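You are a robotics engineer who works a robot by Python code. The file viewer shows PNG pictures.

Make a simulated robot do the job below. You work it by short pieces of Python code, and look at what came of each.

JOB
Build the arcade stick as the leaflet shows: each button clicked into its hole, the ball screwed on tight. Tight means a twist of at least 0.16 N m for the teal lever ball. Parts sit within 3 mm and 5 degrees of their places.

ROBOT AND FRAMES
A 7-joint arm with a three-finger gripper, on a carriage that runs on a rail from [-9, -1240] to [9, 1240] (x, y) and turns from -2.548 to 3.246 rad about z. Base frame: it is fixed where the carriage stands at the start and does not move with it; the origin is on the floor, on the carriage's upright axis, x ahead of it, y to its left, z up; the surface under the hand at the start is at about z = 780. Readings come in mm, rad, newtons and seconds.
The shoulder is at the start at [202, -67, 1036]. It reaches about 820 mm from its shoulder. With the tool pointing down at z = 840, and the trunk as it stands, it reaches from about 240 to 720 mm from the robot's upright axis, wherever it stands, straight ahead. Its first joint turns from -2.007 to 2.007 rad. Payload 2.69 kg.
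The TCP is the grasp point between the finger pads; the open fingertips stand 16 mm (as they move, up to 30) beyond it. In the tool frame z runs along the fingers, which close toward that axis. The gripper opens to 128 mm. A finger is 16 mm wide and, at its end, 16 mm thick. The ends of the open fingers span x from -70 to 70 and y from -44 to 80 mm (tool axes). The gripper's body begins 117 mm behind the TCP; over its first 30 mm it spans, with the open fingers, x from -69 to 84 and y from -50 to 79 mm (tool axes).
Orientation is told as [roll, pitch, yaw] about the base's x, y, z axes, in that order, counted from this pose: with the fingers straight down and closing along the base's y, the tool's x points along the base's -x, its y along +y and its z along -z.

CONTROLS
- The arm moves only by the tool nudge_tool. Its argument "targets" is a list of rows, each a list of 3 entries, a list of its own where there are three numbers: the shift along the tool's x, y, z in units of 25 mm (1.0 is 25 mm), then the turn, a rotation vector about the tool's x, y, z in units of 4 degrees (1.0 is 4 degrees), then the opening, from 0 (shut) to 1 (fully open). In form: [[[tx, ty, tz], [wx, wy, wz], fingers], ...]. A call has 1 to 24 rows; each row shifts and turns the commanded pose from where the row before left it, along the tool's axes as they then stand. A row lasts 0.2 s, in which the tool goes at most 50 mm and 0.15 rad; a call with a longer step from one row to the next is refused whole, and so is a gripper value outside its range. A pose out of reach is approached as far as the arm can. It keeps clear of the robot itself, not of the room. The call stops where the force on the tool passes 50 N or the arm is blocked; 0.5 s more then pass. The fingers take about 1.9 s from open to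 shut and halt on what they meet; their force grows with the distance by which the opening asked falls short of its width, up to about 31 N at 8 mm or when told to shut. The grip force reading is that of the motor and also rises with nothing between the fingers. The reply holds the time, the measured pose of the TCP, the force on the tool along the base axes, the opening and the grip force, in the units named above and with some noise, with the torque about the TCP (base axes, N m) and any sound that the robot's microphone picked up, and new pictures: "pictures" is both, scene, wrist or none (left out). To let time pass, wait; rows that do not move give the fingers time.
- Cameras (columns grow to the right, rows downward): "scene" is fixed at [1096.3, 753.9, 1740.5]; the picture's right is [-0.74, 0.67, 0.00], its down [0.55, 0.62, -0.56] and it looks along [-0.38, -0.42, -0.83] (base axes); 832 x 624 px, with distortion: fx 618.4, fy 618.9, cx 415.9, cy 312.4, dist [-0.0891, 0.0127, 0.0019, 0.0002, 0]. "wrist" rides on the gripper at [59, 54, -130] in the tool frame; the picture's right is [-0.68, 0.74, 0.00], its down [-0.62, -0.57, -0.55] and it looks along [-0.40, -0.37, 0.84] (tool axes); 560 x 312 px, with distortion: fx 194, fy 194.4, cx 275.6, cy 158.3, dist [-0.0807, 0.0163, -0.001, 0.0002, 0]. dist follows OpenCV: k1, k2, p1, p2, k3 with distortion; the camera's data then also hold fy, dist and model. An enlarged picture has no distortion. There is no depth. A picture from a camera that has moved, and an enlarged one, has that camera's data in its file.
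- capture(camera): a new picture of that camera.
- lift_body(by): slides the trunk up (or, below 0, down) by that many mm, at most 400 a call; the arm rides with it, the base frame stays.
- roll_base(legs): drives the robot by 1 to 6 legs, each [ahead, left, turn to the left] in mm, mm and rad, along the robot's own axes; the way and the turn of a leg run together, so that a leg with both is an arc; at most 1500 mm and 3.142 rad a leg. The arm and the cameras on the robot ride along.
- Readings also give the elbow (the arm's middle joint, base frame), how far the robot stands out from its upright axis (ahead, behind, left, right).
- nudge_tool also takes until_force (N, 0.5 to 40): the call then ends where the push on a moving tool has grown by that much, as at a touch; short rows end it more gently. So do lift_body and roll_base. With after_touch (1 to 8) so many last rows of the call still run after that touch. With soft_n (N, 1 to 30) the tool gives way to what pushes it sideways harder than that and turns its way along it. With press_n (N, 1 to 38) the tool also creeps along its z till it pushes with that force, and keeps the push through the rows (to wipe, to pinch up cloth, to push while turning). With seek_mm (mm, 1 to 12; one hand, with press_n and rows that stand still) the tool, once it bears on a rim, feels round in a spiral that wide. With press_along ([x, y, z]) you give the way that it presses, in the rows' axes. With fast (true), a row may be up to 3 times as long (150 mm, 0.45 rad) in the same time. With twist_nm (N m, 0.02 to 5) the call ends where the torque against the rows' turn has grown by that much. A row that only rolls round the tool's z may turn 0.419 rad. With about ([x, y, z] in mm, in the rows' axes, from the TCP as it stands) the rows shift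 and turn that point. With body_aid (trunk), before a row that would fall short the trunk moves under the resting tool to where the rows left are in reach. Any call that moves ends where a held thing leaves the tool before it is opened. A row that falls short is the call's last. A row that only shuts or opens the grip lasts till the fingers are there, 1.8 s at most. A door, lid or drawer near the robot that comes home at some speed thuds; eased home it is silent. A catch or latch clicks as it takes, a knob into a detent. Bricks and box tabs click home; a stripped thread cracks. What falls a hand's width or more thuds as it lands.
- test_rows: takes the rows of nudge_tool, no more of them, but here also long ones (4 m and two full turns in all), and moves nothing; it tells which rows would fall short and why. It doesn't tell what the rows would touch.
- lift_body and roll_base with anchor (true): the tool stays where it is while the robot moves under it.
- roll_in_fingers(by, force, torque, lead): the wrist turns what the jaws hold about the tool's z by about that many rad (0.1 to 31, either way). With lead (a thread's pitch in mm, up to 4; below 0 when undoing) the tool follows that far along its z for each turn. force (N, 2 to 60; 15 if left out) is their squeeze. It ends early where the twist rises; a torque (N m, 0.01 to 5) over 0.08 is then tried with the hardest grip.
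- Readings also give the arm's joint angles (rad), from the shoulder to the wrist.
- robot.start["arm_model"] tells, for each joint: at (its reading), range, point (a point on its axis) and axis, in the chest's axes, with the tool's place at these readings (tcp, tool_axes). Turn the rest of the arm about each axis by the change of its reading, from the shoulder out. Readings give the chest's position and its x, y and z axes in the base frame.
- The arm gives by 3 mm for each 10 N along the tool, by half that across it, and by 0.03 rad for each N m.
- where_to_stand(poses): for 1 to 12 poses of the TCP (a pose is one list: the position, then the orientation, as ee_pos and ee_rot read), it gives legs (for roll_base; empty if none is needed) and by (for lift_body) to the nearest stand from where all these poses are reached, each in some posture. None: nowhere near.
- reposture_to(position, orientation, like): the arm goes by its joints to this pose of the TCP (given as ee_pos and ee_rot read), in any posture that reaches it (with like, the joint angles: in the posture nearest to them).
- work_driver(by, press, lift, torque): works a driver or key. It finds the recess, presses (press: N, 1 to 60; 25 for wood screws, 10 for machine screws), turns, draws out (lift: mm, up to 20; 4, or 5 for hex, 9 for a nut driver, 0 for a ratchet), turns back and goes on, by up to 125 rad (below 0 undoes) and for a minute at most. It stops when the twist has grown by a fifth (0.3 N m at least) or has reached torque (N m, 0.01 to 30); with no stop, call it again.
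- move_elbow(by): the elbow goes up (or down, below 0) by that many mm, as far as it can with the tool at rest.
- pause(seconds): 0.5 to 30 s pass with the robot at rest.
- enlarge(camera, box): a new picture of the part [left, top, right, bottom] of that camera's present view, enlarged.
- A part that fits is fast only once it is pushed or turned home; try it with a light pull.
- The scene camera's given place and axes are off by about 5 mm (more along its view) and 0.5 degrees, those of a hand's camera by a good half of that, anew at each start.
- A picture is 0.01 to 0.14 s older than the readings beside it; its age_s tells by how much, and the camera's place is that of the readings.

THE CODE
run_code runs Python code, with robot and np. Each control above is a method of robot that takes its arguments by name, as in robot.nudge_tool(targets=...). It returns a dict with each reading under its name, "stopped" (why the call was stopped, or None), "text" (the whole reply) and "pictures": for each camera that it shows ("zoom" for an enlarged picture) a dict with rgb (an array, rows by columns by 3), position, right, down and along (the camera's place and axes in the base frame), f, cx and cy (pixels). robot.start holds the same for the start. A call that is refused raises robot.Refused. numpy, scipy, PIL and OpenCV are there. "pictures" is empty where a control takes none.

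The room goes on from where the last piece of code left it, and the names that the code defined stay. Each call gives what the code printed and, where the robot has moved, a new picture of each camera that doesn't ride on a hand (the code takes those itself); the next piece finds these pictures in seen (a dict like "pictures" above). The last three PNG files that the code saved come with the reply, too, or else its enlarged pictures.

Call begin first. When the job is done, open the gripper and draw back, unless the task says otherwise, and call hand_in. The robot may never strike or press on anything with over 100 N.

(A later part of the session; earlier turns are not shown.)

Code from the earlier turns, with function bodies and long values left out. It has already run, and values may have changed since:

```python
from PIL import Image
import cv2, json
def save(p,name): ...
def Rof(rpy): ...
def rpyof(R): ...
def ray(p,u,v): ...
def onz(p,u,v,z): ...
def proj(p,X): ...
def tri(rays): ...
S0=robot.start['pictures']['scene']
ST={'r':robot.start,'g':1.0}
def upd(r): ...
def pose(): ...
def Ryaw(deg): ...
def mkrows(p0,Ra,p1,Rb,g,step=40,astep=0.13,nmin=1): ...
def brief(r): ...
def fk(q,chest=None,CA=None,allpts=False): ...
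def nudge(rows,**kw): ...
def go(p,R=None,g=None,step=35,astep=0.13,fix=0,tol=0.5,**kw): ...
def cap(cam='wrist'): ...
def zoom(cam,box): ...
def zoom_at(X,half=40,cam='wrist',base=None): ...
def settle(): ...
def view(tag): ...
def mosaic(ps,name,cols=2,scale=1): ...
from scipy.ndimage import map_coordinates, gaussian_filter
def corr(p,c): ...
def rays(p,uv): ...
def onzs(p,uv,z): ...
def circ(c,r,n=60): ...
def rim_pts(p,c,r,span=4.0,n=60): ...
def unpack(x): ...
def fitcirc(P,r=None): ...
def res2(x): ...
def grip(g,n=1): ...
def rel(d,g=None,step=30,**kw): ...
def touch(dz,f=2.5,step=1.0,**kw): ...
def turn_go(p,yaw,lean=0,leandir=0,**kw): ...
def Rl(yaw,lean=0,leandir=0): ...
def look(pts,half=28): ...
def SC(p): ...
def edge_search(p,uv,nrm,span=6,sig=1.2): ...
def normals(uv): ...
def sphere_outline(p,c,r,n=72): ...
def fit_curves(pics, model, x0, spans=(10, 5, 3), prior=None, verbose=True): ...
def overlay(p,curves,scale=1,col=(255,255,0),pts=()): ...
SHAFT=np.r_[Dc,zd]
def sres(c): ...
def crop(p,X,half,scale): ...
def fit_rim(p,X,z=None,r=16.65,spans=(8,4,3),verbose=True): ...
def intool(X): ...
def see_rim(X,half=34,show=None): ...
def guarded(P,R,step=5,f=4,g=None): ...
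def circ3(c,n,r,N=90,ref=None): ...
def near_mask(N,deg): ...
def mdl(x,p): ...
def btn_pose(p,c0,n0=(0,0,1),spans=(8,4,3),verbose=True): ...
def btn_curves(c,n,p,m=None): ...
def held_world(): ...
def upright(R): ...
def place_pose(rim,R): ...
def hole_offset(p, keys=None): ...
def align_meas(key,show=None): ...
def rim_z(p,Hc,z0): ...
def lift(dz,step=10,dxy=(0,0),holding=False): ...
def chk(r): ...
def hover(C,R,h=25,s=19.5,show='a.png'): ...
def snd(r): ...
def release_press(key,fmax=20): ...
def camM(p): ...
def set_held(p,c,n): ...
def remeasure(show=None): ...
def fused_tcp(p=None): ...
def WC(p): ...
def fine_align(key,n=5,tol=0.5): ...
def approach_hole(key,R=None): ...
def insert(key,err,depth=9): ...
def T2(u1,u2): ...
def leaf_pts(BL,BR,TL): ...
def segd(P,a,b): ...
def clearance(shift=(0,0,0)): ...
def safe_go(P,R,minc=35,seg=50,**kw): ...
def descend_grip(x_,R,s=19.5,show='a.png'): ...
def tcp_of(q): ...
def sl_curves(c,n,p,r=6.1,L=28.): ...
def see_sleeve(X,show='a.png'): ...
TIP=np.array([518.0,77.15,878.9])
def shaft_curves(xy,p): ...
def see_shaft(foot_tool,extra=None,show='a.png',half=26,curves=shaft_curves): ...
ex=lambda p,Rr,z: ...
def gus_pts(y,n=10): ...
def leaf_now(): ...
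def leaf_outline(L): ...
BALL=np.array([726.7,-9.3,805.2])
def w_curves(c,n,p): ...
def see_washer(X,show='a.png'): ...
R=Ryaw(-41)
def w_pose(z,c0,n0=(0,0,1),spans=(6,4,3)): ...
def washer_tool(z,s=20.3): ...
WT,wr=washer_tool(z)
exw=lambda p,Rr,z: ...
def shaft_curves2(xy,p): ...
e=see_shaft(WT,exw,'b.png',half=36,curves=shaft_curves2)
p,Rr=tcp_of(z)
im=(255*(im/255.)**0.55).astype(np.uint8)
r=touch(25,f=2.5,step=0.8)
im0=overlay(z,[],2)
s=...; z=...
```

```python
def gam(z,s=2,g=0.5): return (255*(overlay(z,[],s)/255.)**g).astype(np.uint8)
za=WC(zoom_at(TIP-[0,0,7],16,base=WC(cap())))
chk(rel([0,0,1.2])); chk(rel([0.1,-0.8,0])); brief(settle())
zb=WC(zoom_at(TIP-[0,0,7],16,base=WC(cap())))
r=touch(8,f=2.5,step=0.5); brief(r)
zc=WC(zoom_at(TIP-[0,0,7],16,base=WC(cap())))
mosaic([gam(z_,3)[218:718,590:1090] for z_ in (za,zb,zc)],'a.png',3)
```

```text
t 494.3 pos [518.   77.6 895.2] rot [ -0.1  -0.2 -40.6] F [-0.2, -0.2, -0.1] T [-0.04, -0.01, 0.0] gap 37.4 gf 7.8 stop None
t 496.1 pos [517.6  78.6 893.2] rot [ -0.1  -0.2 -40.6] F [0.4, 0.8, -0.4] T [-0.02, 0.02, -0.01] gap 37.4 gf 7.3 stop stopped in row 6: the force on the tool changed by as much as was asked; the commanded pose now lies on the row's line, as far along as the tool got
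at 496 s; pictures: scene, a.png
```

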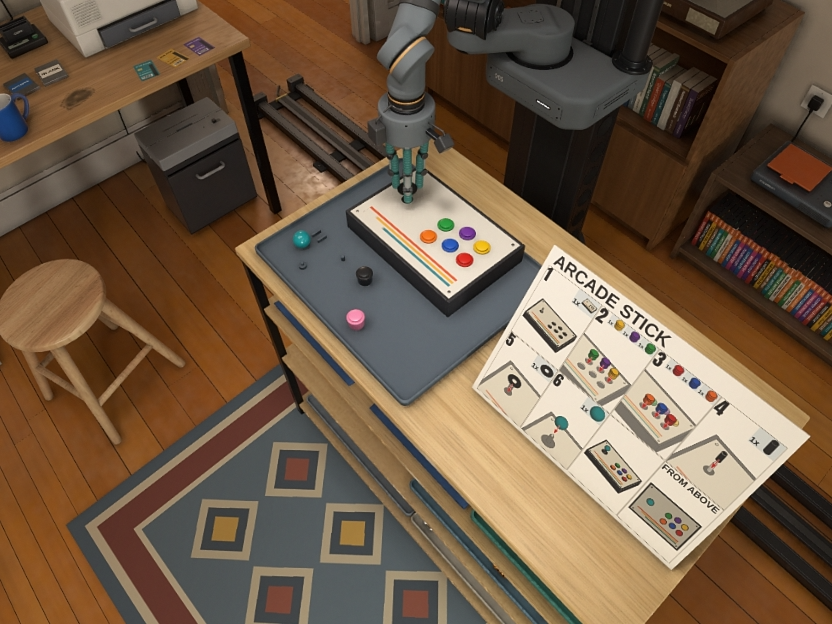

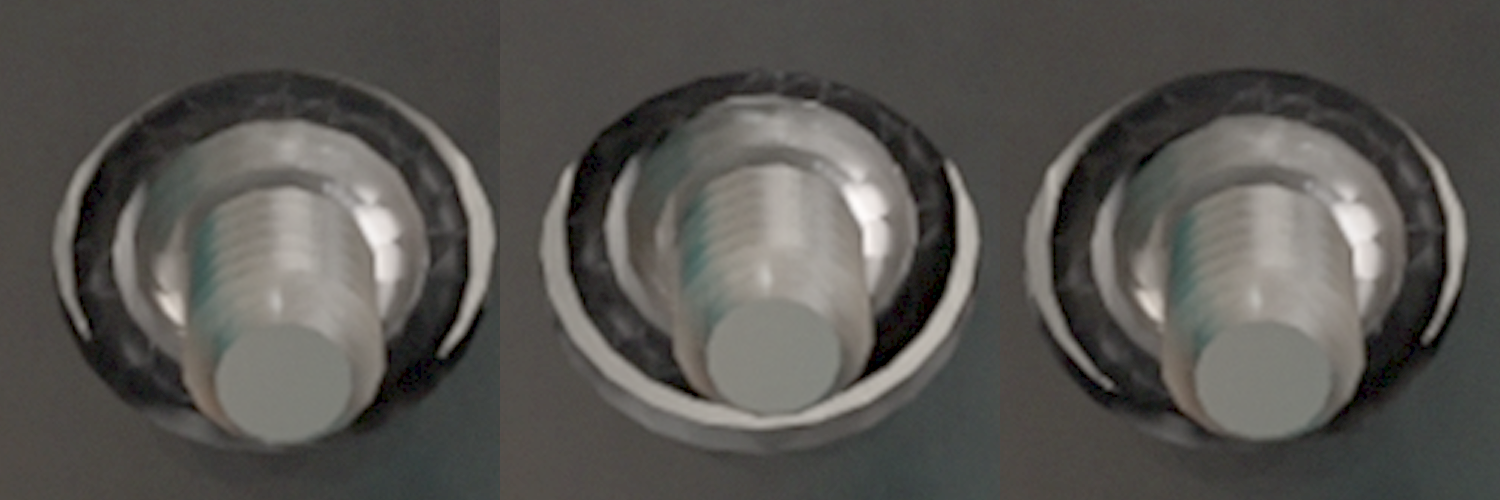

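```python
chk(rel([0,0,1.0])); chk(rel([0.15,-1.1,0])); brief(settle())
zb=WC(zoom_at(TIP-[0,0,7],16,base=WC(cap())))
r=touch(8,f=2.5,step=0.5); brief(r)
zc=WC(zoom_at(TIP-[0,0,7],16,base=WC(cap())))
mosaic([gam(z_,3)[168:768,540:1140] for z_ in (zb,zc)],'a.png',2)
```

```text
t 497.7 pos [518.7  76.6 893.8] rot [ -0.1  -0.2 -40.6] F [0.6, 0.2, 0.8] T [0.01, 0.0, 0.04] gap 37.4 gf 7.1 stop None
t 501.0 pos [516.8  76.1 886. ] rot [ -0.1  -0.2 -40.7] F [0.5, -1.1, -0.2] T [0.03, -0.03, -0.03] gap 37.4 gf 7.3 stop None
at 501 s; pictures: scene, a.png
```

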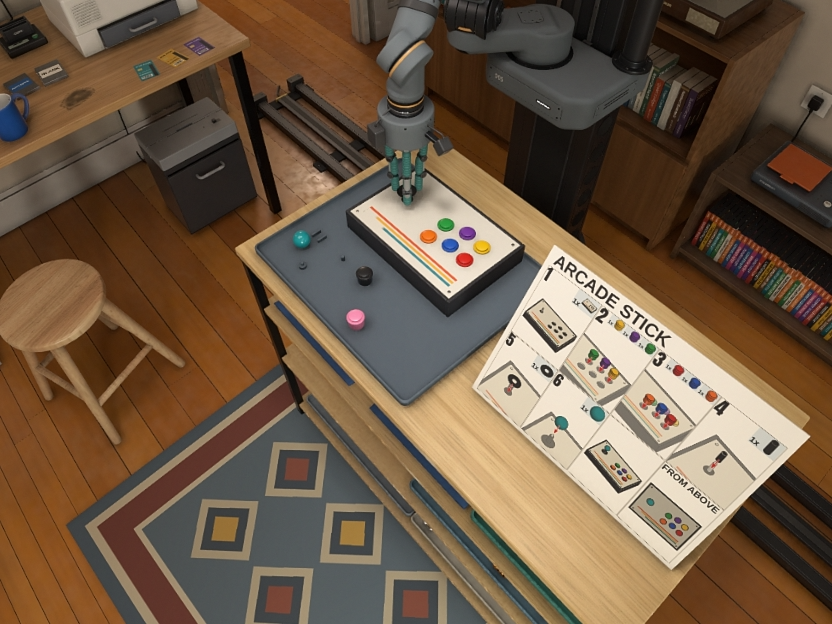

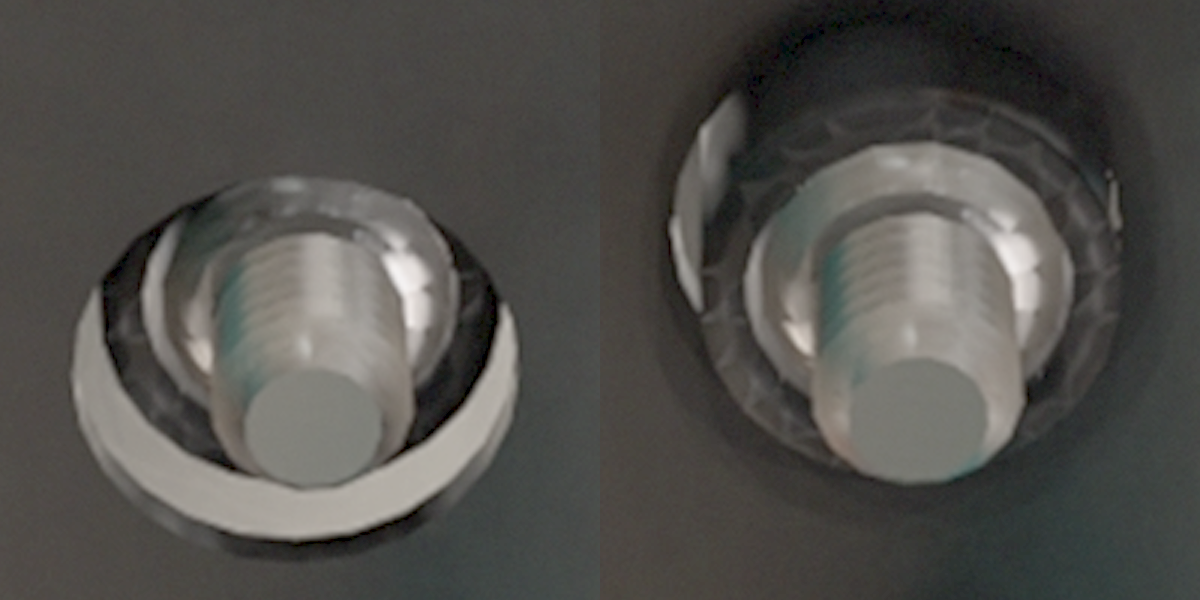

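```python
r=touch(17,f=3,step=0.8); brief(r); snd(r)
z=WC(zoom_at(TIP-[0,0,22],30,base=WC(cap()))); im0=overlay(z,[],2)
if pose()[0][2]<876:
    rel([0,0,1.0]); chk(grip(0.38)); lift(62); brief(settle())
    z=WC(zoom_at(TIP-[0,0,30],30,base=WC(cap()))); 
    mosaic([im0,overlay(z,[circ(SHAFT+[0,0,1.5],20)],2)],'a.png',1)
    chk(go([640,-10,930],R))
    s=SC(zoom_at(TIP,52,'scene',base=S0)); save(crop(s,TIP-[0,0,22],90,5),'c.png')
else: Image.fromarray(im0).save('a.png')
```

```text
t 505.7 pos [518.2  76.7 871.3] rot [ -0.1  -0.2 -40.7] F [-1.2, 0.2, -0.3] T [0.01, -0.01, 0.02] gap 37.4 gf 7.7 stop stopped in row 21: the force on the tool changed by as much as was asked; the commanded pose now lies on the row's line, as far along as the tool got
t 509.1 pos [517.1  77.5 933.1] rot [  0.   -0.2 -40.6] F [0.0, -0.3, 0.0] T [0.01, 0.0, -0.03] gap 48.2 gf 0.1 stop None
at 511 s; pictures: scene, a.png, c.png
```

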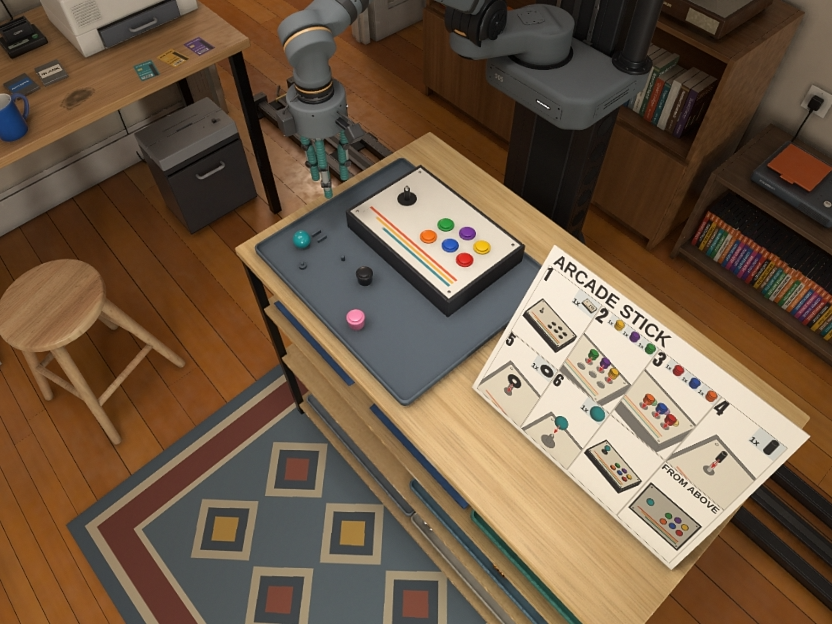

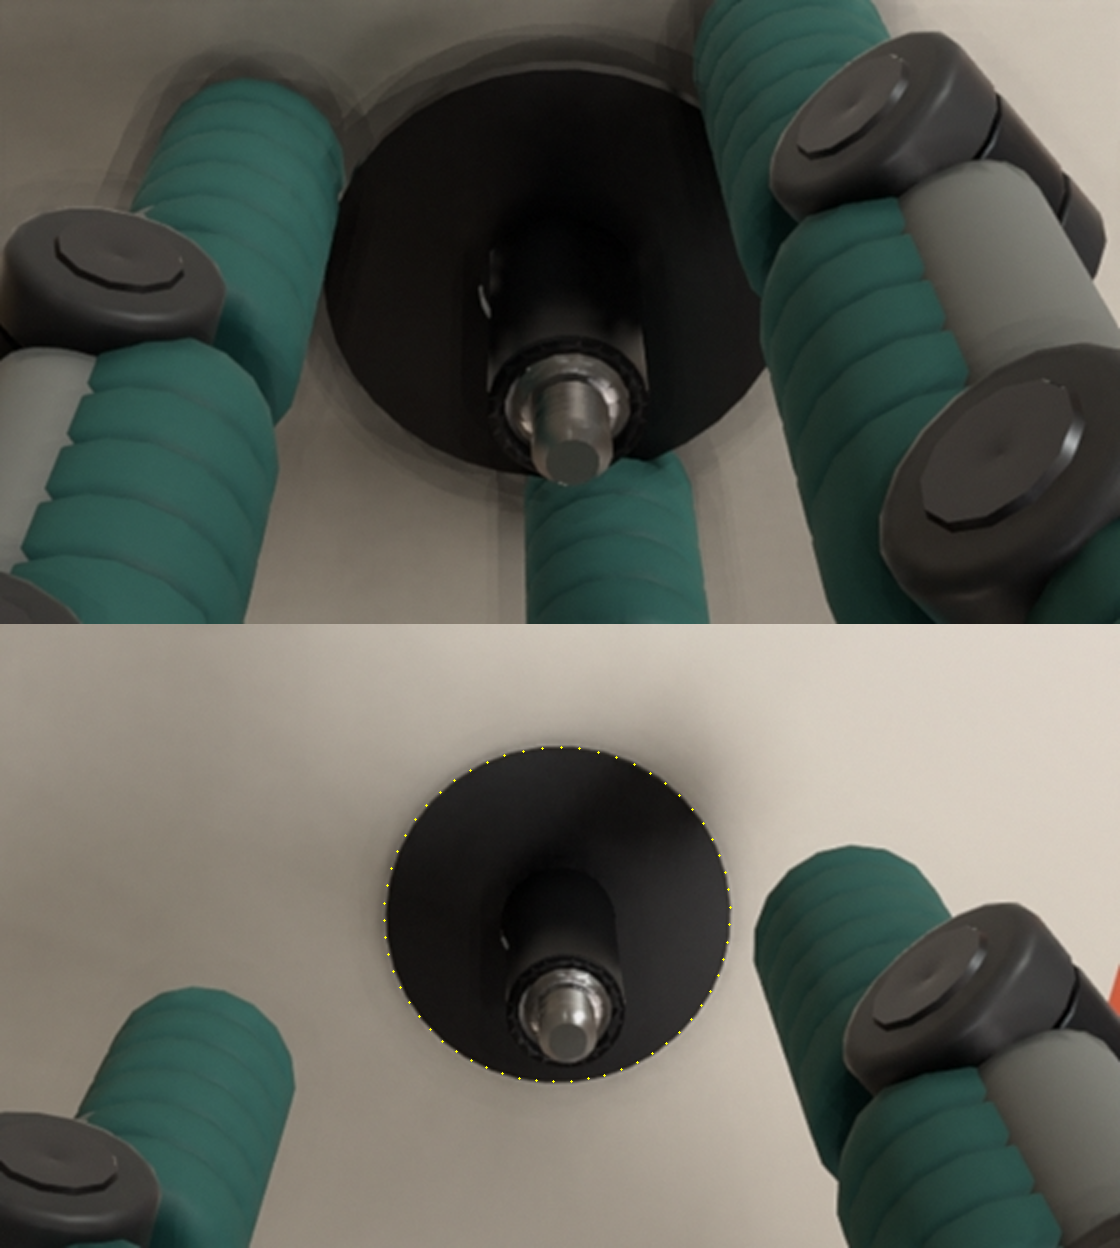

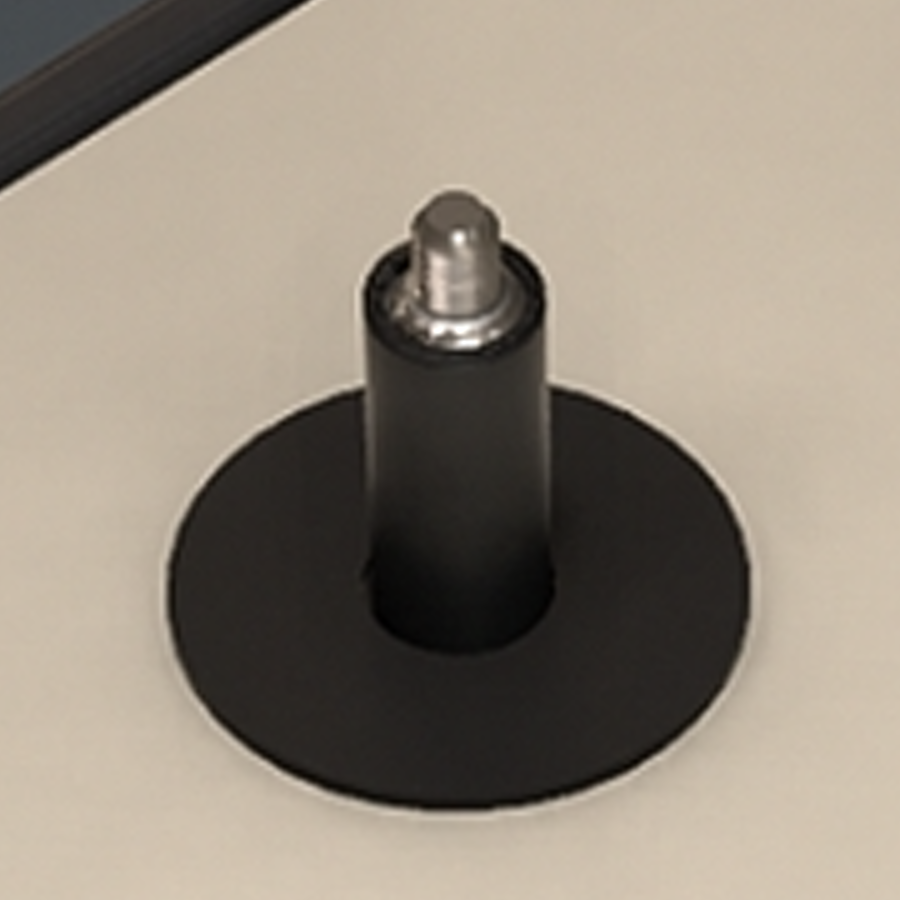

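```python
R=Ryaw(19); ST['yaw']=-41
chk(turn_go([700,-9,900],19,g=0.38))
p0,Ra=pose(); P=BALL+[0,0,19]
print(robot.test_rows(targets=mkrows(p0,Ra,P+[0,0,45],R,0.38,50)+mkrows(P+[0,0,45],R,P,R,0.38,50))['text'])
chk(go(P+[0,0,55],R,step=15)); chk(go(P+[0,0,30],R,step=8)); brief(ST['r']); print(ST['r']['joint angles'])
def find_dot(z,c,r=17.5):
    G=np.asarray(z['rgb'],float)[...,1]; D=gaussian_filter(G,4)-gaussian_filter(G,1.0)
    u,v=proj(z,c+[0,0,r])[0]; yy,xx=np.mgrid[:G.shape[0],:G.shape[1]]
    Gs=gaussian_filter(G,4); D=D/(Gs+5); D[(xx-u)**2+(yy-v)**2>14**2]=-1
    j,i=np.unravel_index(D.argmax(),D.shape); W=np.clip(D[j-2:j+3,i-2:i+3],0,None); uv=np.array([(W*xx[j-2:j+3,i-2:i+3]).sum(),(W*yy[j-2:j+3,i-2:i+3]).sum()])/W.sum()
    o,d=ray(z,*uv); b=(o-c)@d; t=-b-np.sqrt(b*b-((o-c)@(o-c)-r*r)); n=(o+t*d-c)/r
    return n,uv,D.max()
def see_ball(X,show='a.png',free=False):
    settle(); z=WC(zoom_at(X,30,base=WC(cap())))
    if free: x=fit_curves([z],lambda x,p:[(sphere_outline(p,x,17.52,90),None)],X,(8,4,3))
    else: x=np.r_[fit_curves([z],lambda x,p:[(sphere_outline(p,np.r_[x,X[2]],17.52,90),None)],X[:2],(8,4,3)),X[2]]
    n,uv,q=find_dot(z,x); p,Rr=tcp_of(z)
    print('ball',x,'in tool',Rr.T@(x-p),'minus tcp',x-p,'dot tilt',np.degrees(n[:2]),'q',round(q,2),'tool tilt',np.degrees(-Rr[:2,2]))
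    im=overlay(z,[sphere_outline(z,x,17.52)],2); cv2.circle(im,tuple(int(v) for v in uv*2+0.5),12,(255,0,0),1); Image.fromarray(im).save(show)
    return x,x-p,n
x_,e,n=see_ball(BALL)
```

```text
every row is in reach
t 514.8 pos [726.6  -8.8 853.9] rot [-0.1  0.1 19.2] F [-0.7, -0.1, 0.4] T [-0.01, -0.03, 0.0] gap 48.2 gf 0.0 stop None
[0.202, -0.229, 1.157, 0.586, -0.506, 1.672, -0.812]
fit [727.59  -9.57] n 90 med px 0.26
ball [727.59  -9.57 805.2 ] in tool [ 0.19 -0.79 50.51] minus tcp [  0.24  -0.91 -50.5 ] dot tilt [ 0.48 -0.27] q 0.39 tool tilt [-0.19  0.11]
at 515 s; pictures: scene, a.png
```

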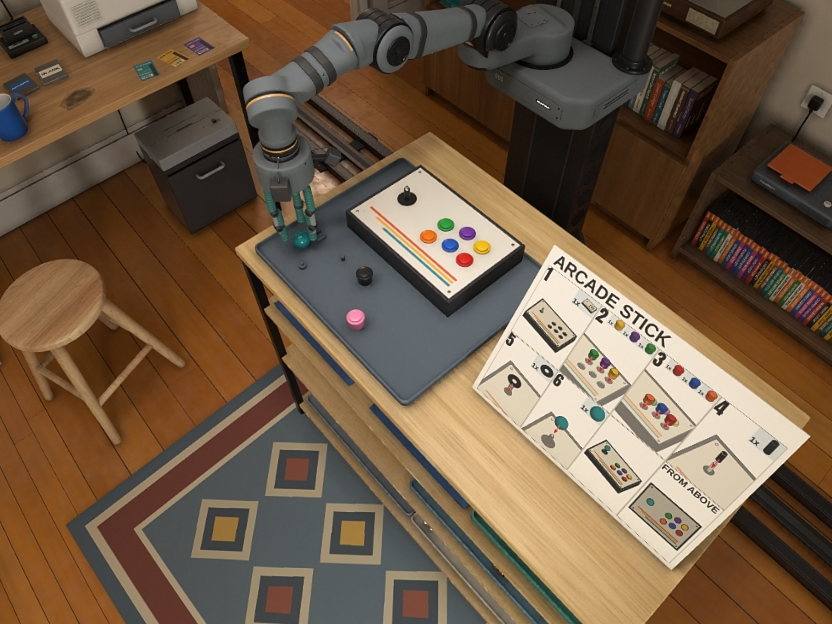

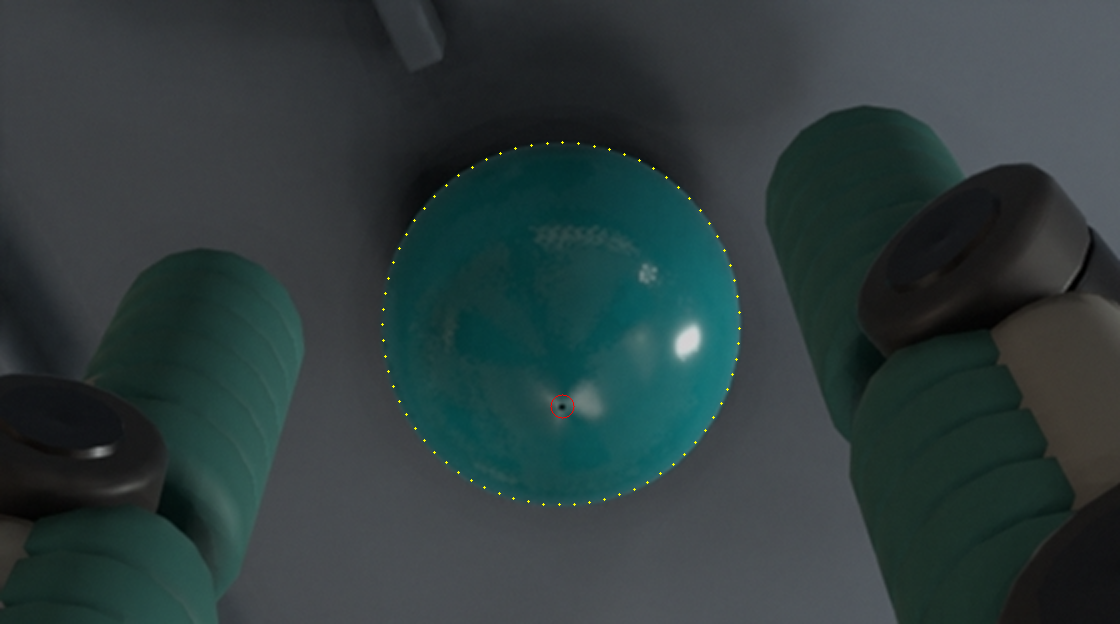

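```python
chk(guarded(pose()[0]+[e[0],e[1],e[2]+19],R,step=3,f=3)); brief(ST['r'])
for k in range(4):
    x_,e,n=see_ball(BALL)
    if np.hypot(*e[:2])<0.55: break
    chk(rel([e[0]*.8,e[1]*.8,0]))
```

```text
t 518.0 pos [727.9  -9.9 823. ] rot [-0.1  0.1 19.2] F [0.0, -0.4, 0.3] T [0.01, -0.02, 0.02] gap 48.2 gf 0.1 stop None
fit [728.11  -9.58] n 90 med px 0.79
ball [728.11  -9.58 805.2 ] in tool [ 0.27  0.36 17.5 ] minus tcp [ -0.32   0.25 -17.5 ] dot tilt [ 0.61 -0.28] q 0.5 tool tilt [-0.2  0. ]
at 518 s; pictures: scene, a.png
```

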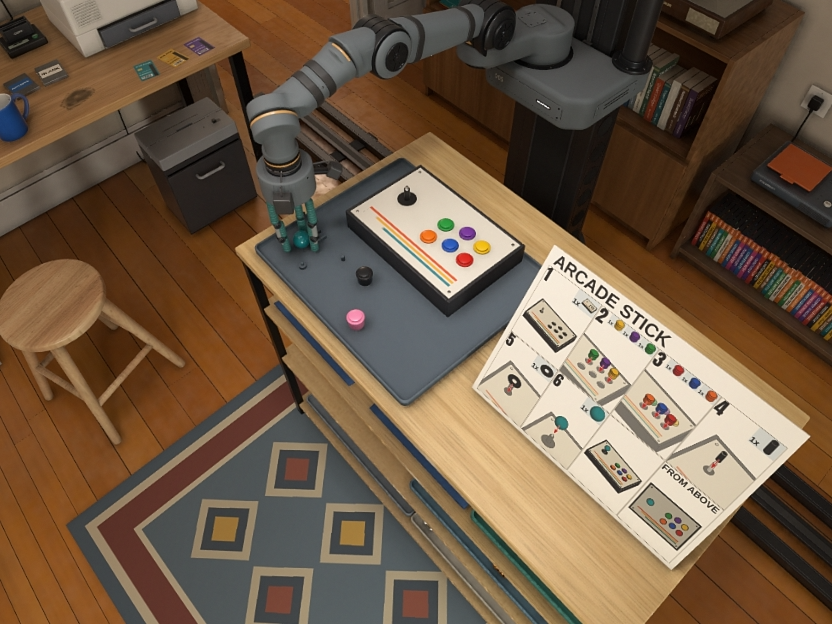

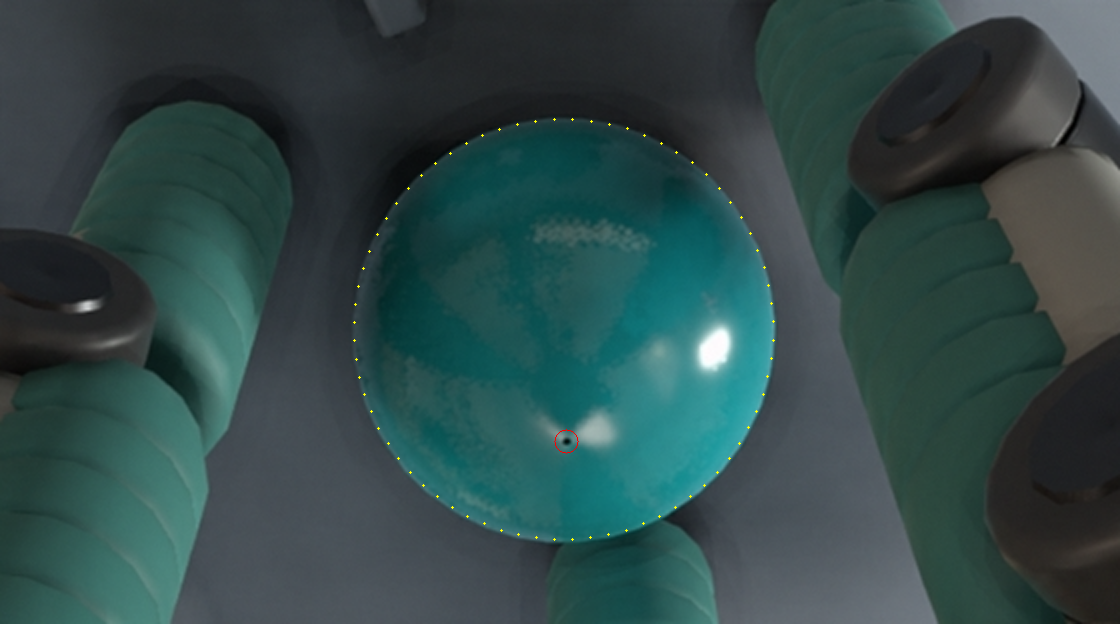

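```python
chk(grip(0.31)); chk(grip(0.235)); brief(ST['r'])
x_,e,n=see_ball(BALL,'a.png',free=True)
BT=pose()[1].T@e
lift(10,step=3,holding=True); lift(30,step=8,dxy=(-5,0),holding=True)
chk(go([690,10,920],R,step=20)); chk(go([570,60,945],R,step=25)); chk(go([*TIP[:2],945],R,step=12)); brief(settle())
w=WC(cap()); p,Rr=tcp_of(w)
x_,e,n=see_ball(p+Rr@BT,'b.png',free=True)
```

```text
t 519.8 pos [728.2 -10.  822.8] rot [-0.1  0.1 19.2] F [-0.1, -0.3, 1.4] T [0.02, -0.01, -0.01] gap 33.0 gf 8.6 stop None
fit [725.22  -9.16 808.36] n 66 med px 1.45
ball [725.22  -9.16 808.36] in tool [ 2.87  1.48 13.99] minus tcp [ -3.15   0.45 -14.  ] dot tilt [ 7.34 -0.62] q 0.47 tool tilt [-0.18 -0.  ]
t 527.4 pos [517.4  77.3 945.6] rot [ 0.5  0.2 19.3] F [0.6, -0.1, -0.5] T [0.0, 0.02, 0.02] gap 33.0 gf 8.4 stop None
fit [515.9   78.32 931.91] n 69 med px 0.91
ball [515.9   78.32 931.91] in tool [ 1.23  1.01 13.82] minus tcp [ -1.52   0.59 -13.81] dot tilt [ 1.46 -0.81] q 0.53 tool tilt [ 0.12 -0.18]
at 528 s; pictures: scene, a.png, b.png
```

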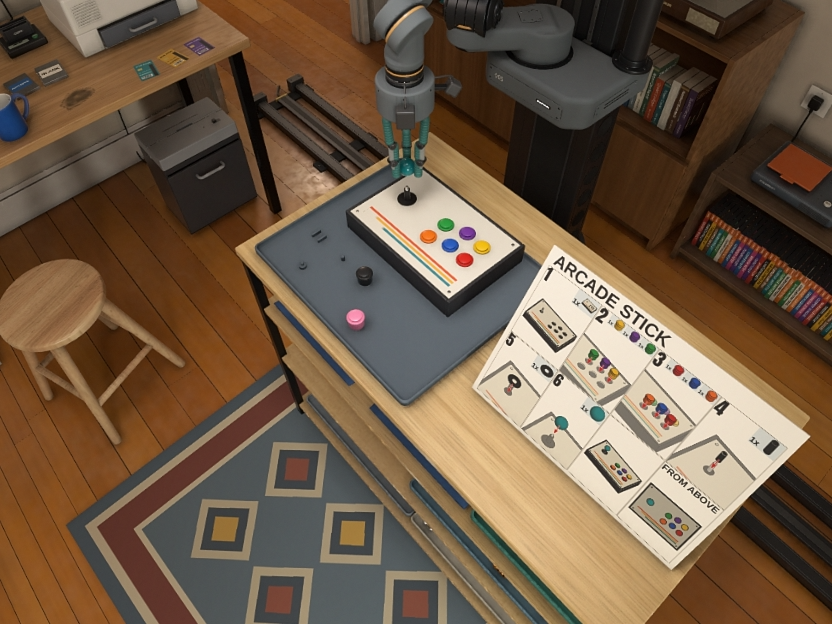

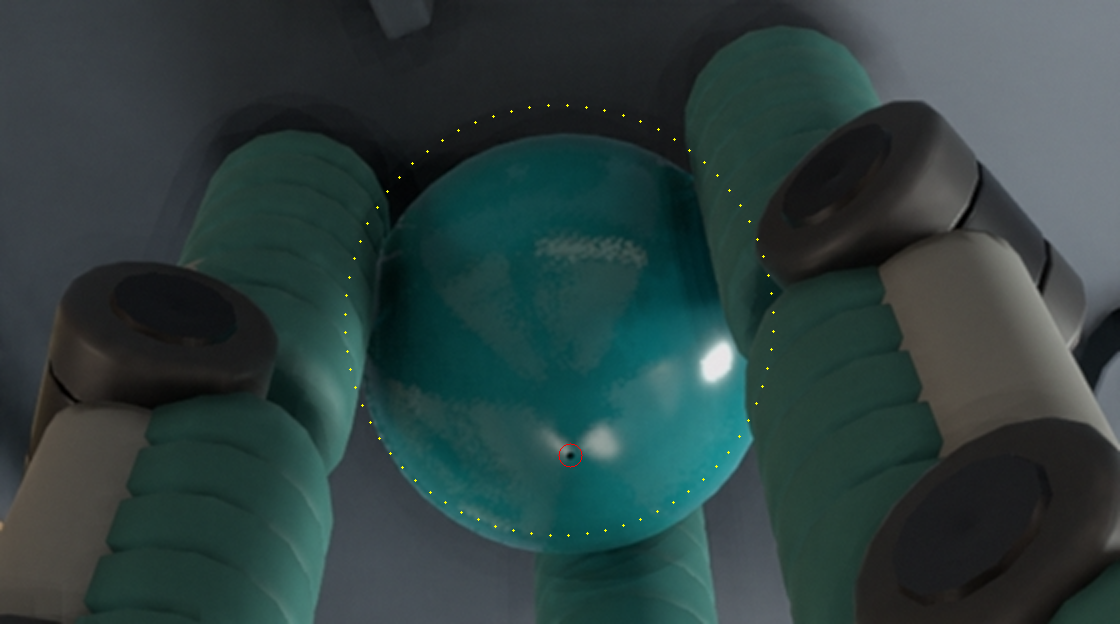

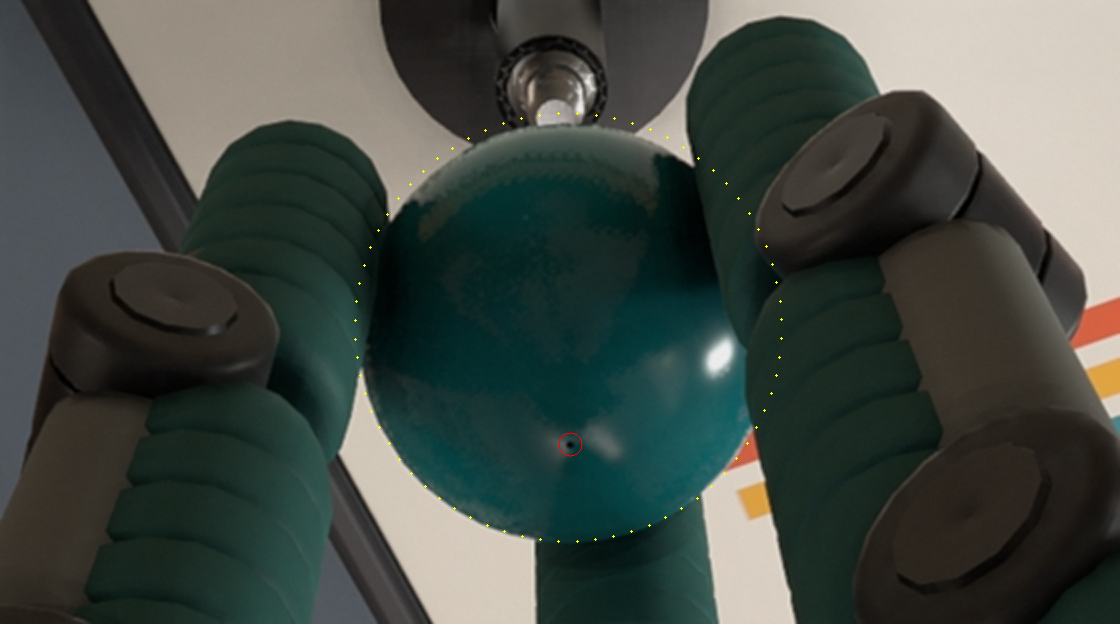

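```python
chk(grip(0.20))
def ball_tool(z,s=18.0,x0=(-0.5,-0.5)):
    p,Rr=tcp_of(z)
    def mdl(x,q):
        C=sphere_outline(q,p+Rr@[x[0],x[1],s],x[2],120); uv=proj(q,C); d=uv-uv.mean(0); ang=np.degrees(np.arctan2(d[:,0],-d[:,1]))
        return [(C,(abs(ang+8)<38)|(abs(ang)>115))]
    x=fit_curves([z],mdl,[*x0,17.5],(8,4,3)); c=p+Rr@[x[0],x[1],s]; n,uv,q=find_dot(z,c)
    print('ball axis in tool deg',np.degrees((Rr.T@-n)[:2]),'world',np.degrees(n[:2])); return np.r_[x[:2],s],x[2]
settle(); w=WC(cap()); p,Rr=tcp_of(w); z=WC(zoom_at(p+Rr@[0,0,18],30,base=w)); BT,br=ball_tool(z)
def shaft_curves3(xy,p):
    c=np.r_[xy,843.4]; ref=np.array(p['position'])-c
    return [(circ3(c,[0,0,1],20.0,120,ref),near_mask(120,55))]
# washer centre against the stud, from this high view
z=WC(zoom_at(TIP-[0,0,18],30,base=w))
xwash=fit_curves([z],lambda x,p:[(circ3(np.r_[x,843.4],[0,0,1],20.0,120,p['position']-SHAFT),near_mask(120,100))],TIP[:2],(8,4,3))
xsl=fit_curves([z],lambda x,p:[(circ3(np.r_[x,870.3],[0,0,1],4.5,60,p['position']-SHAFT),near_mask(60,100))],TIP[:2],(5,3))
p,Rr=tcp_of(z); print('ball centre',p+Rr@BT,'washer',xwash,'shoulder',xsl)
Image.fromarray(overlay(z,[sphere_outline(z,p+Rr@BT,br),circ(np.r_[xwash,843.4],20),circ(np.r_[xsl,870.3],4.5,30),circ(np.r_[xsl,878.9],2.1,16)],2)).save('a.png')
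```

```text
fit [-0.82 -0.87 17.66] n 69 med px 0.27
ball axis in tool deg [0.85 0.33] world [ 0.97 -0.15]
fit [518.07  76.2 ] n 67 med px 0.27
fit [518.45  76.65] n 33 med px 0.58
ball centre [518.55  77.39 927.67] washer [518.07  76.2 ] shoulder [518.45  76.65]
at 529 s; pictures: scene, a.png
```

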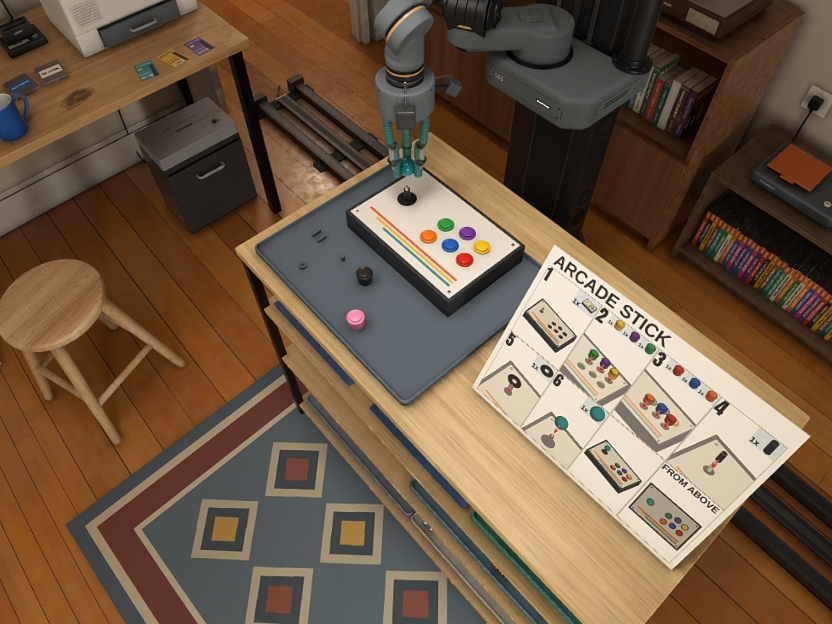

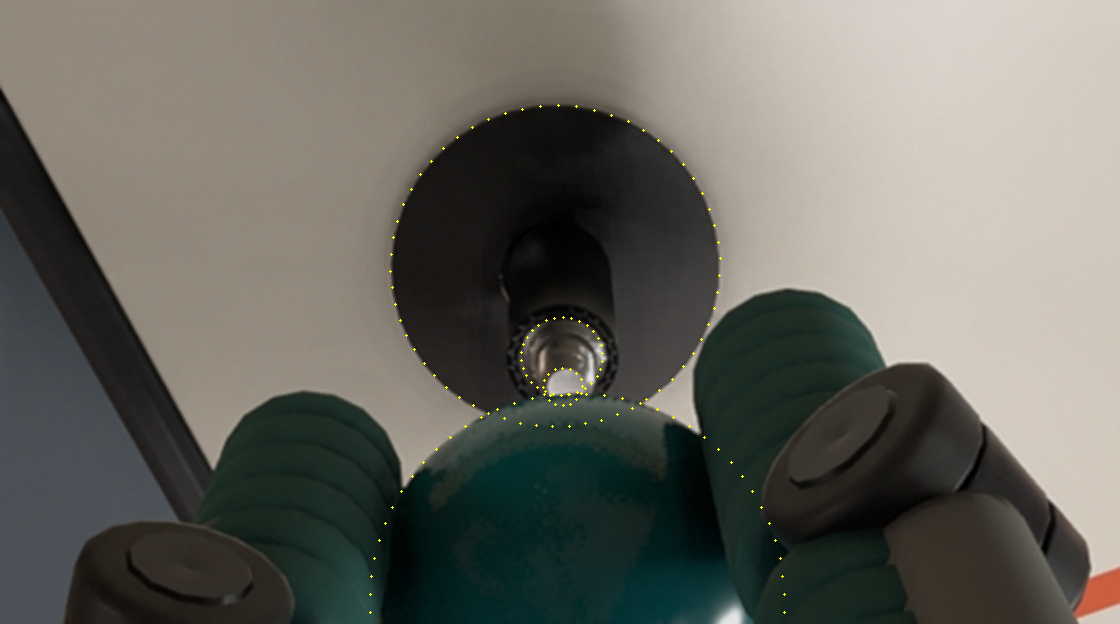

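```python
BT=np.array([-0.2,-0.3,17.0]); WOFF=xsl-xwash
def ball_err(show='a.png'):
    settle(); z=WC(zoom_at(TIP-[0,0,12],32,base=WC(cap())))
    xw_=fit_curves([z],lambda x,p:[(circ3(np.r_[x,843.4],[0,0,1],20.0,120,p['position']-SHAFT),near_mask(120,62))],TIP[:2]-WOFF,(8,4,3))
    p,Rr=tcp_of(z); bot=p+Rr@(BT+[0,0,16.2]); e=bot-np.r_[xw_+WOFF,TIP[2]]
    print('ball bottom - stud tip',e,'tool tilt',np.degrees(-Rr[:2,2]))
    Image.fromarray(overlay(z,[sphere_outline(z,p+Rr@BT,17.5),circ(np.r_[xw_,843.4],20)],2)).save(show); return e
e=ball_err()
chk(guarded(pose()[0]+[-e[0],-e[1],-(e[2]-4)],R,step=3,f=3)); brief(ST['r'])
e=ball_err()
s=SC(zoom_at(TIP,52,'scene',base=S0)); save(crop(s,TIP,100,4),'c.png')
```

```text
fit [518.06  76.22] n 41 med px 0.22
ball bottom - stud tip [-0.68  1.1  33.56] tool tilt [ 0.06 -0.13]
t 531.9 pos [517.7  78.3 916.4] rot [ 0.1  0.  18.9] F [-0.8, -0.2, 0.7] T [-0.02, 0.01, 0.0] gap 33.0 gf 23.2 stop None
fit [517.64  76.63] n 41 med px 0.24
ball bottom - stud tip [-0.52  1.16  3.86] tool tilt [ 0.04 -0.12]
at 532 s; pictures: scene, a.png, c.png
```

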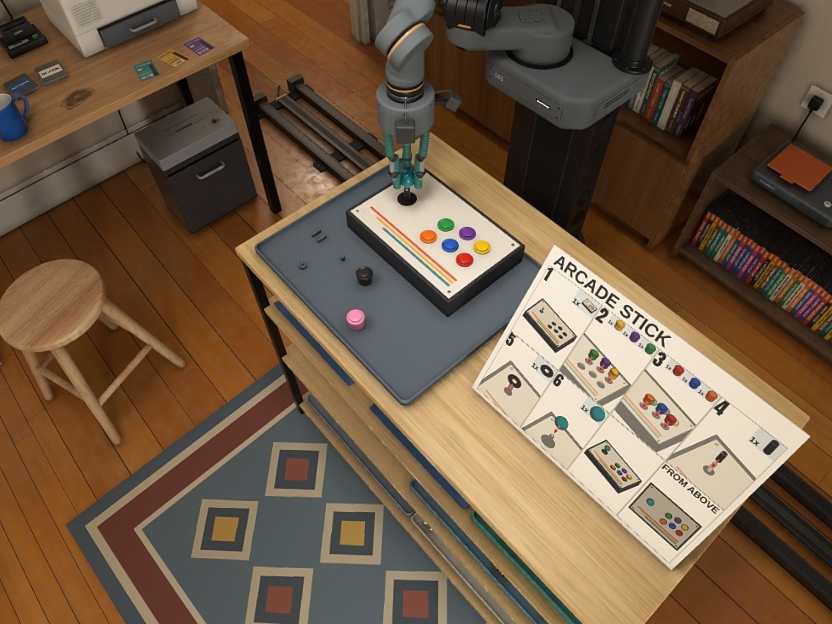

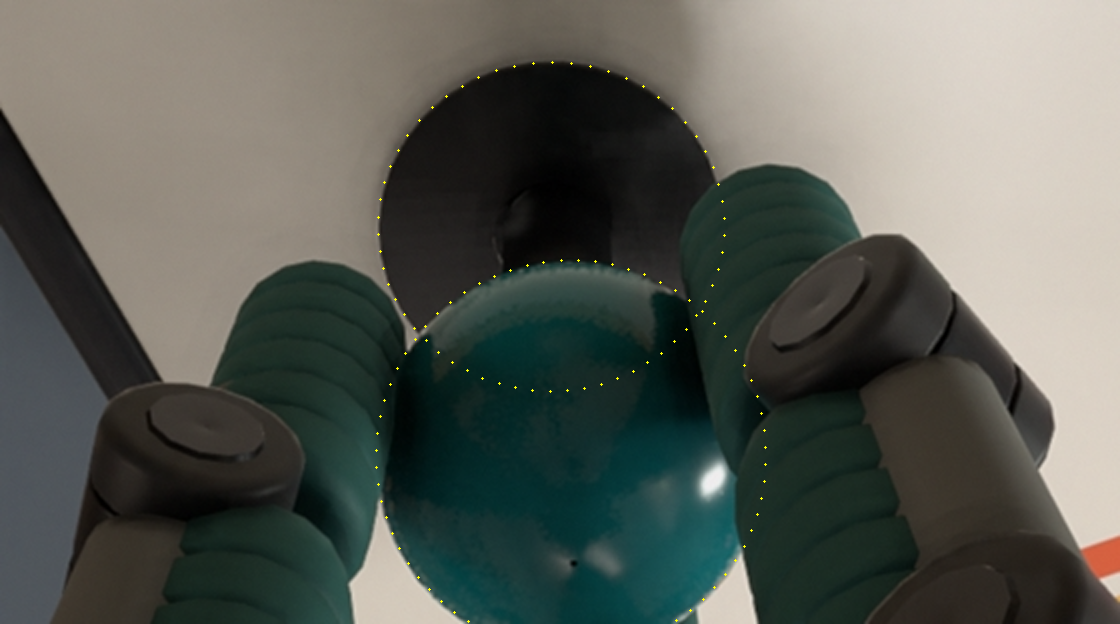

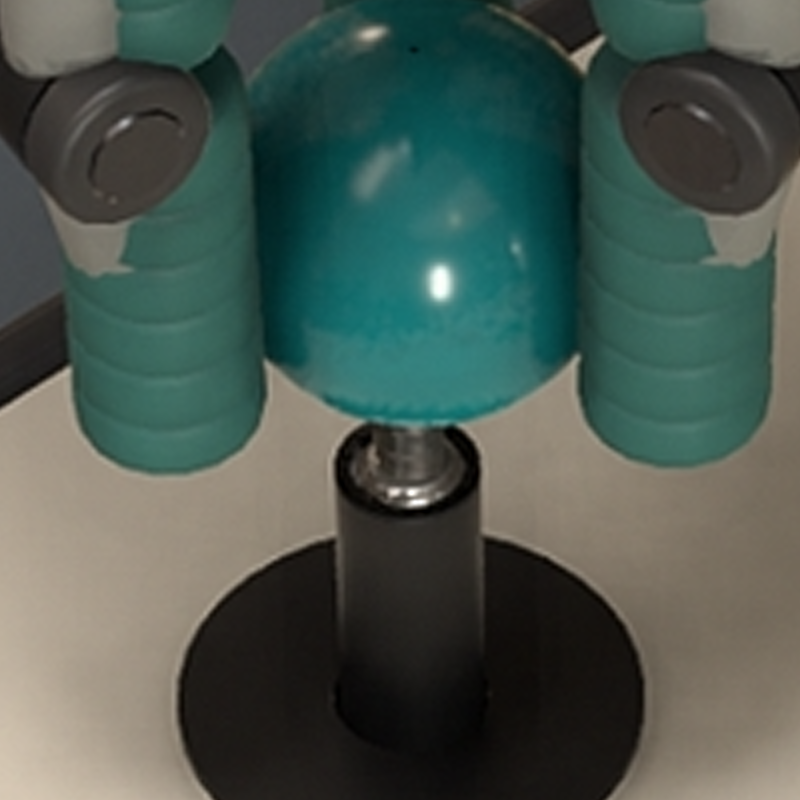

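```python
for k in range(4):
    chk(rel([-e[0]*.85,-e[1]*.85,0])); e=ball_err()
    if np.hypot(*e[:2])<0.5: break
z0_=pose()[0][2]
r=touch(10,f=3,step=0.5); brief(r); snd(r); print(r['text'])
e=ball_err()
s=SC(zoom_at(TIP,52,'scene',base=S0)); save(crop(s,TIP,100,4),'c.png')
```

```text
fit [518.04  75.99] n 41 med px 0.24
ball bottom - stud tip [-0.43 -0.29  4.1 ] tool tilt [ 0.16 -0.11]
fit [518.05  75.95] n 41 med px 0.25
ball bottom - stud tip [-0.45 -0.25  4.1 ] tool tilt [ 0.16 -0.11]
fit [517.97  76.26] n 41 med px 0.24
ball bottom - stud tip [-0.42 -0.22  4.1 ] tool tilt [ 0.16 -0.11]
t 537.7 pos [518.8  77.7 910.1] rot [-0.1 -0.2 19. ] F [0.8, -0.5, 0.1] T [-0.01, 0.03, -0.01] gap 33.0 gf 23.5 stop stopped in row 12: the force on the tool changed by as much as was asked; the commanded pose now lies on the row's line, as far along as the tool got
t: 537.7
ee_pos: [518.8, 77.7, 910.1]
ee_rot: [-0.001, -0.003, 0.331]
ft_force: [0.8, -0.5, 0.1]
ft_torque: [-0.01, 0.03, -0.01]
finger_gap: 33.0
grip_force: 23.5
joint angles: [0.674, -1.136, 0.483, 1.705, -0.305, 1.117, -0.166]
elbow: [330.6, -17.0, 1296.1]
joints allow a turn about the tool's z of: [3.142, -2.793]
trunk travel left (down, up): [-675.0, 315.0]
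robot x, y, heading: [-2.2, 7.2, 0.002]
stands out: [582.0, 219.0, 1444.0, 1458.0]
chest position: [0.6, 6.5, 1057.2]
chest axes: [[1.0, 0.0027, 0.0], [-0.0027, 1.0, 0.0], [0.0, 0.0, 1.0]]
stopped in row 12: the force on the tool changed by as much as was asked; the commanded pose now lies on the row's line, as far along as the tool got
fit [518.15  76.15] n 41 med px 0.25
ball bottom - stud tip [ 0.36  0.3  -2.05] tool tilt [-0.14  0.02]
at 538 s; pictures: scene, a.png, c.png
```

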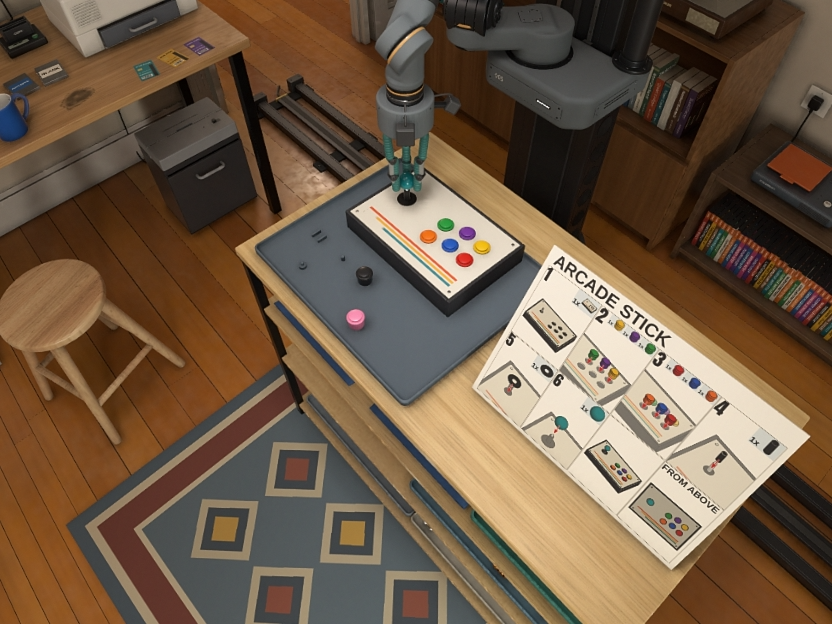

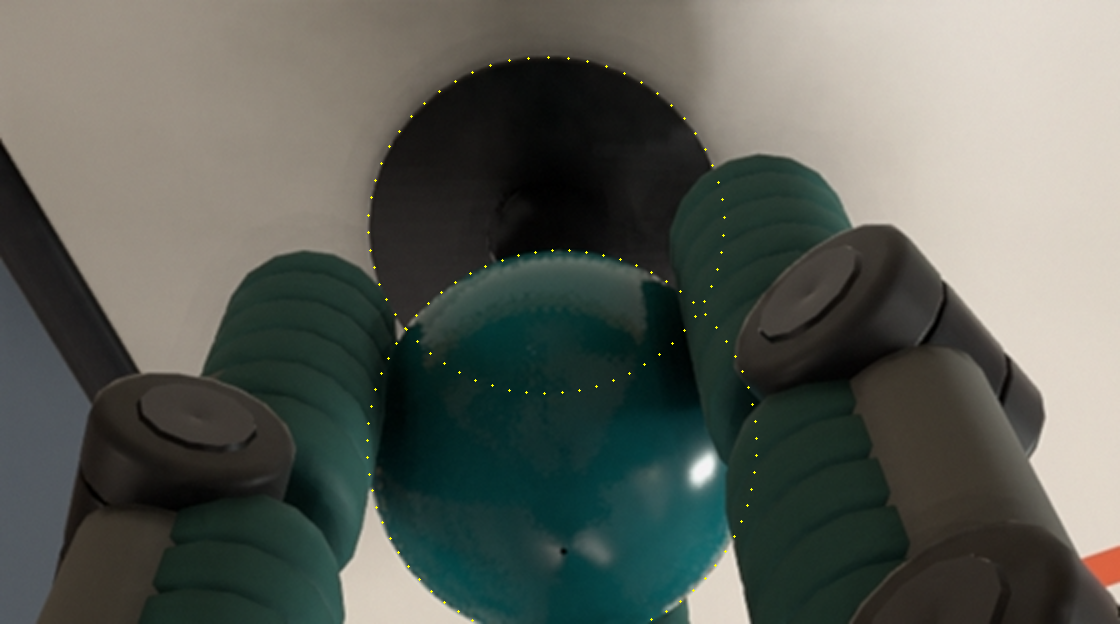

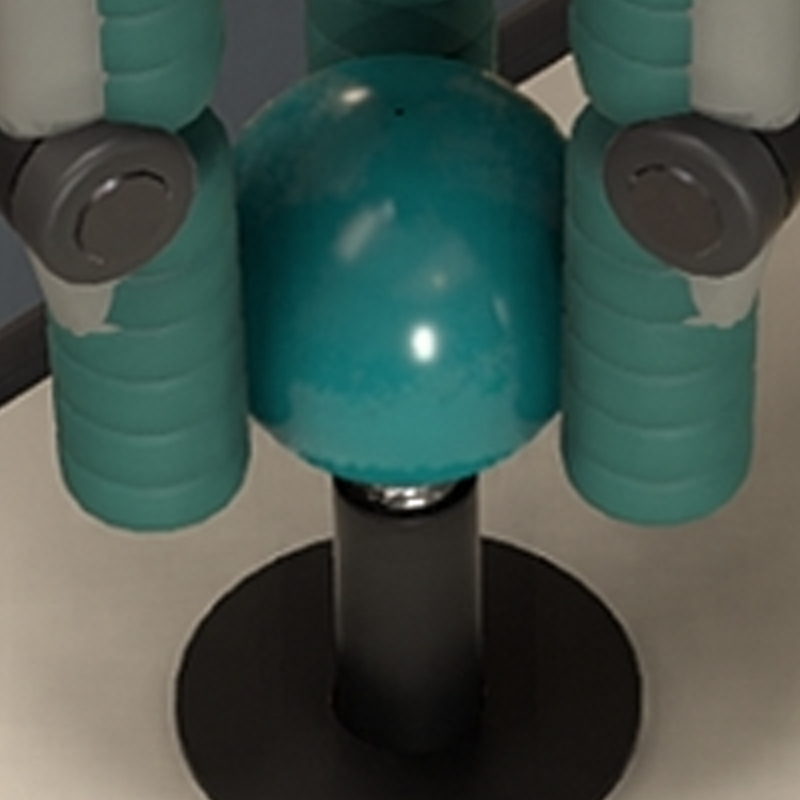

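```python
def ball_h():
    s=SC(zoom_at(TIP+[0,0,10],52,'scene',base=S0)); return s
def spin(rad,press=None,tw=0.1,step=0.25):
    n=int(np.ceil(abs(rad)/step)); rows=[[[0,0,0],[0,0,rad/n/np.radians(4)],ST['g']]]*n
    kw={}
    if press: kw['press_n']=press
    if tw: kw['twist_nm']=tw
    r=nudge(rows,**kw); brief(r); snd(r); print(r["joints allow a turn about the tool's z of"]); return r
BS=[s]
r=spin(-2.3,press=3,tw=0.12)
if not r['stopped']:
    r=spin(4.7,press=5,tw=0.12)
BS.append(ball_h()); mosaic([crop(s_,TIP,100,4) for s_ in BS],'c.png')
```

```text
STOPPED: stopped in row 2: the torque grew by the amount asked; the commanded pose is now the measured one
t 539.0 pos [518.8  77.7 910. ] rot [-0.1 -0.1 24.4] F [-0.5, 1.0, 0.2] T [0.03, 0.0, -0.03] gap 33.3 gf 24.1 stop stopped in row 2: the torque grew by the amount asked; the commanded pose is now the measured one
[3.316, -2.618]
at 539 s; pictures: scene, c.png
```

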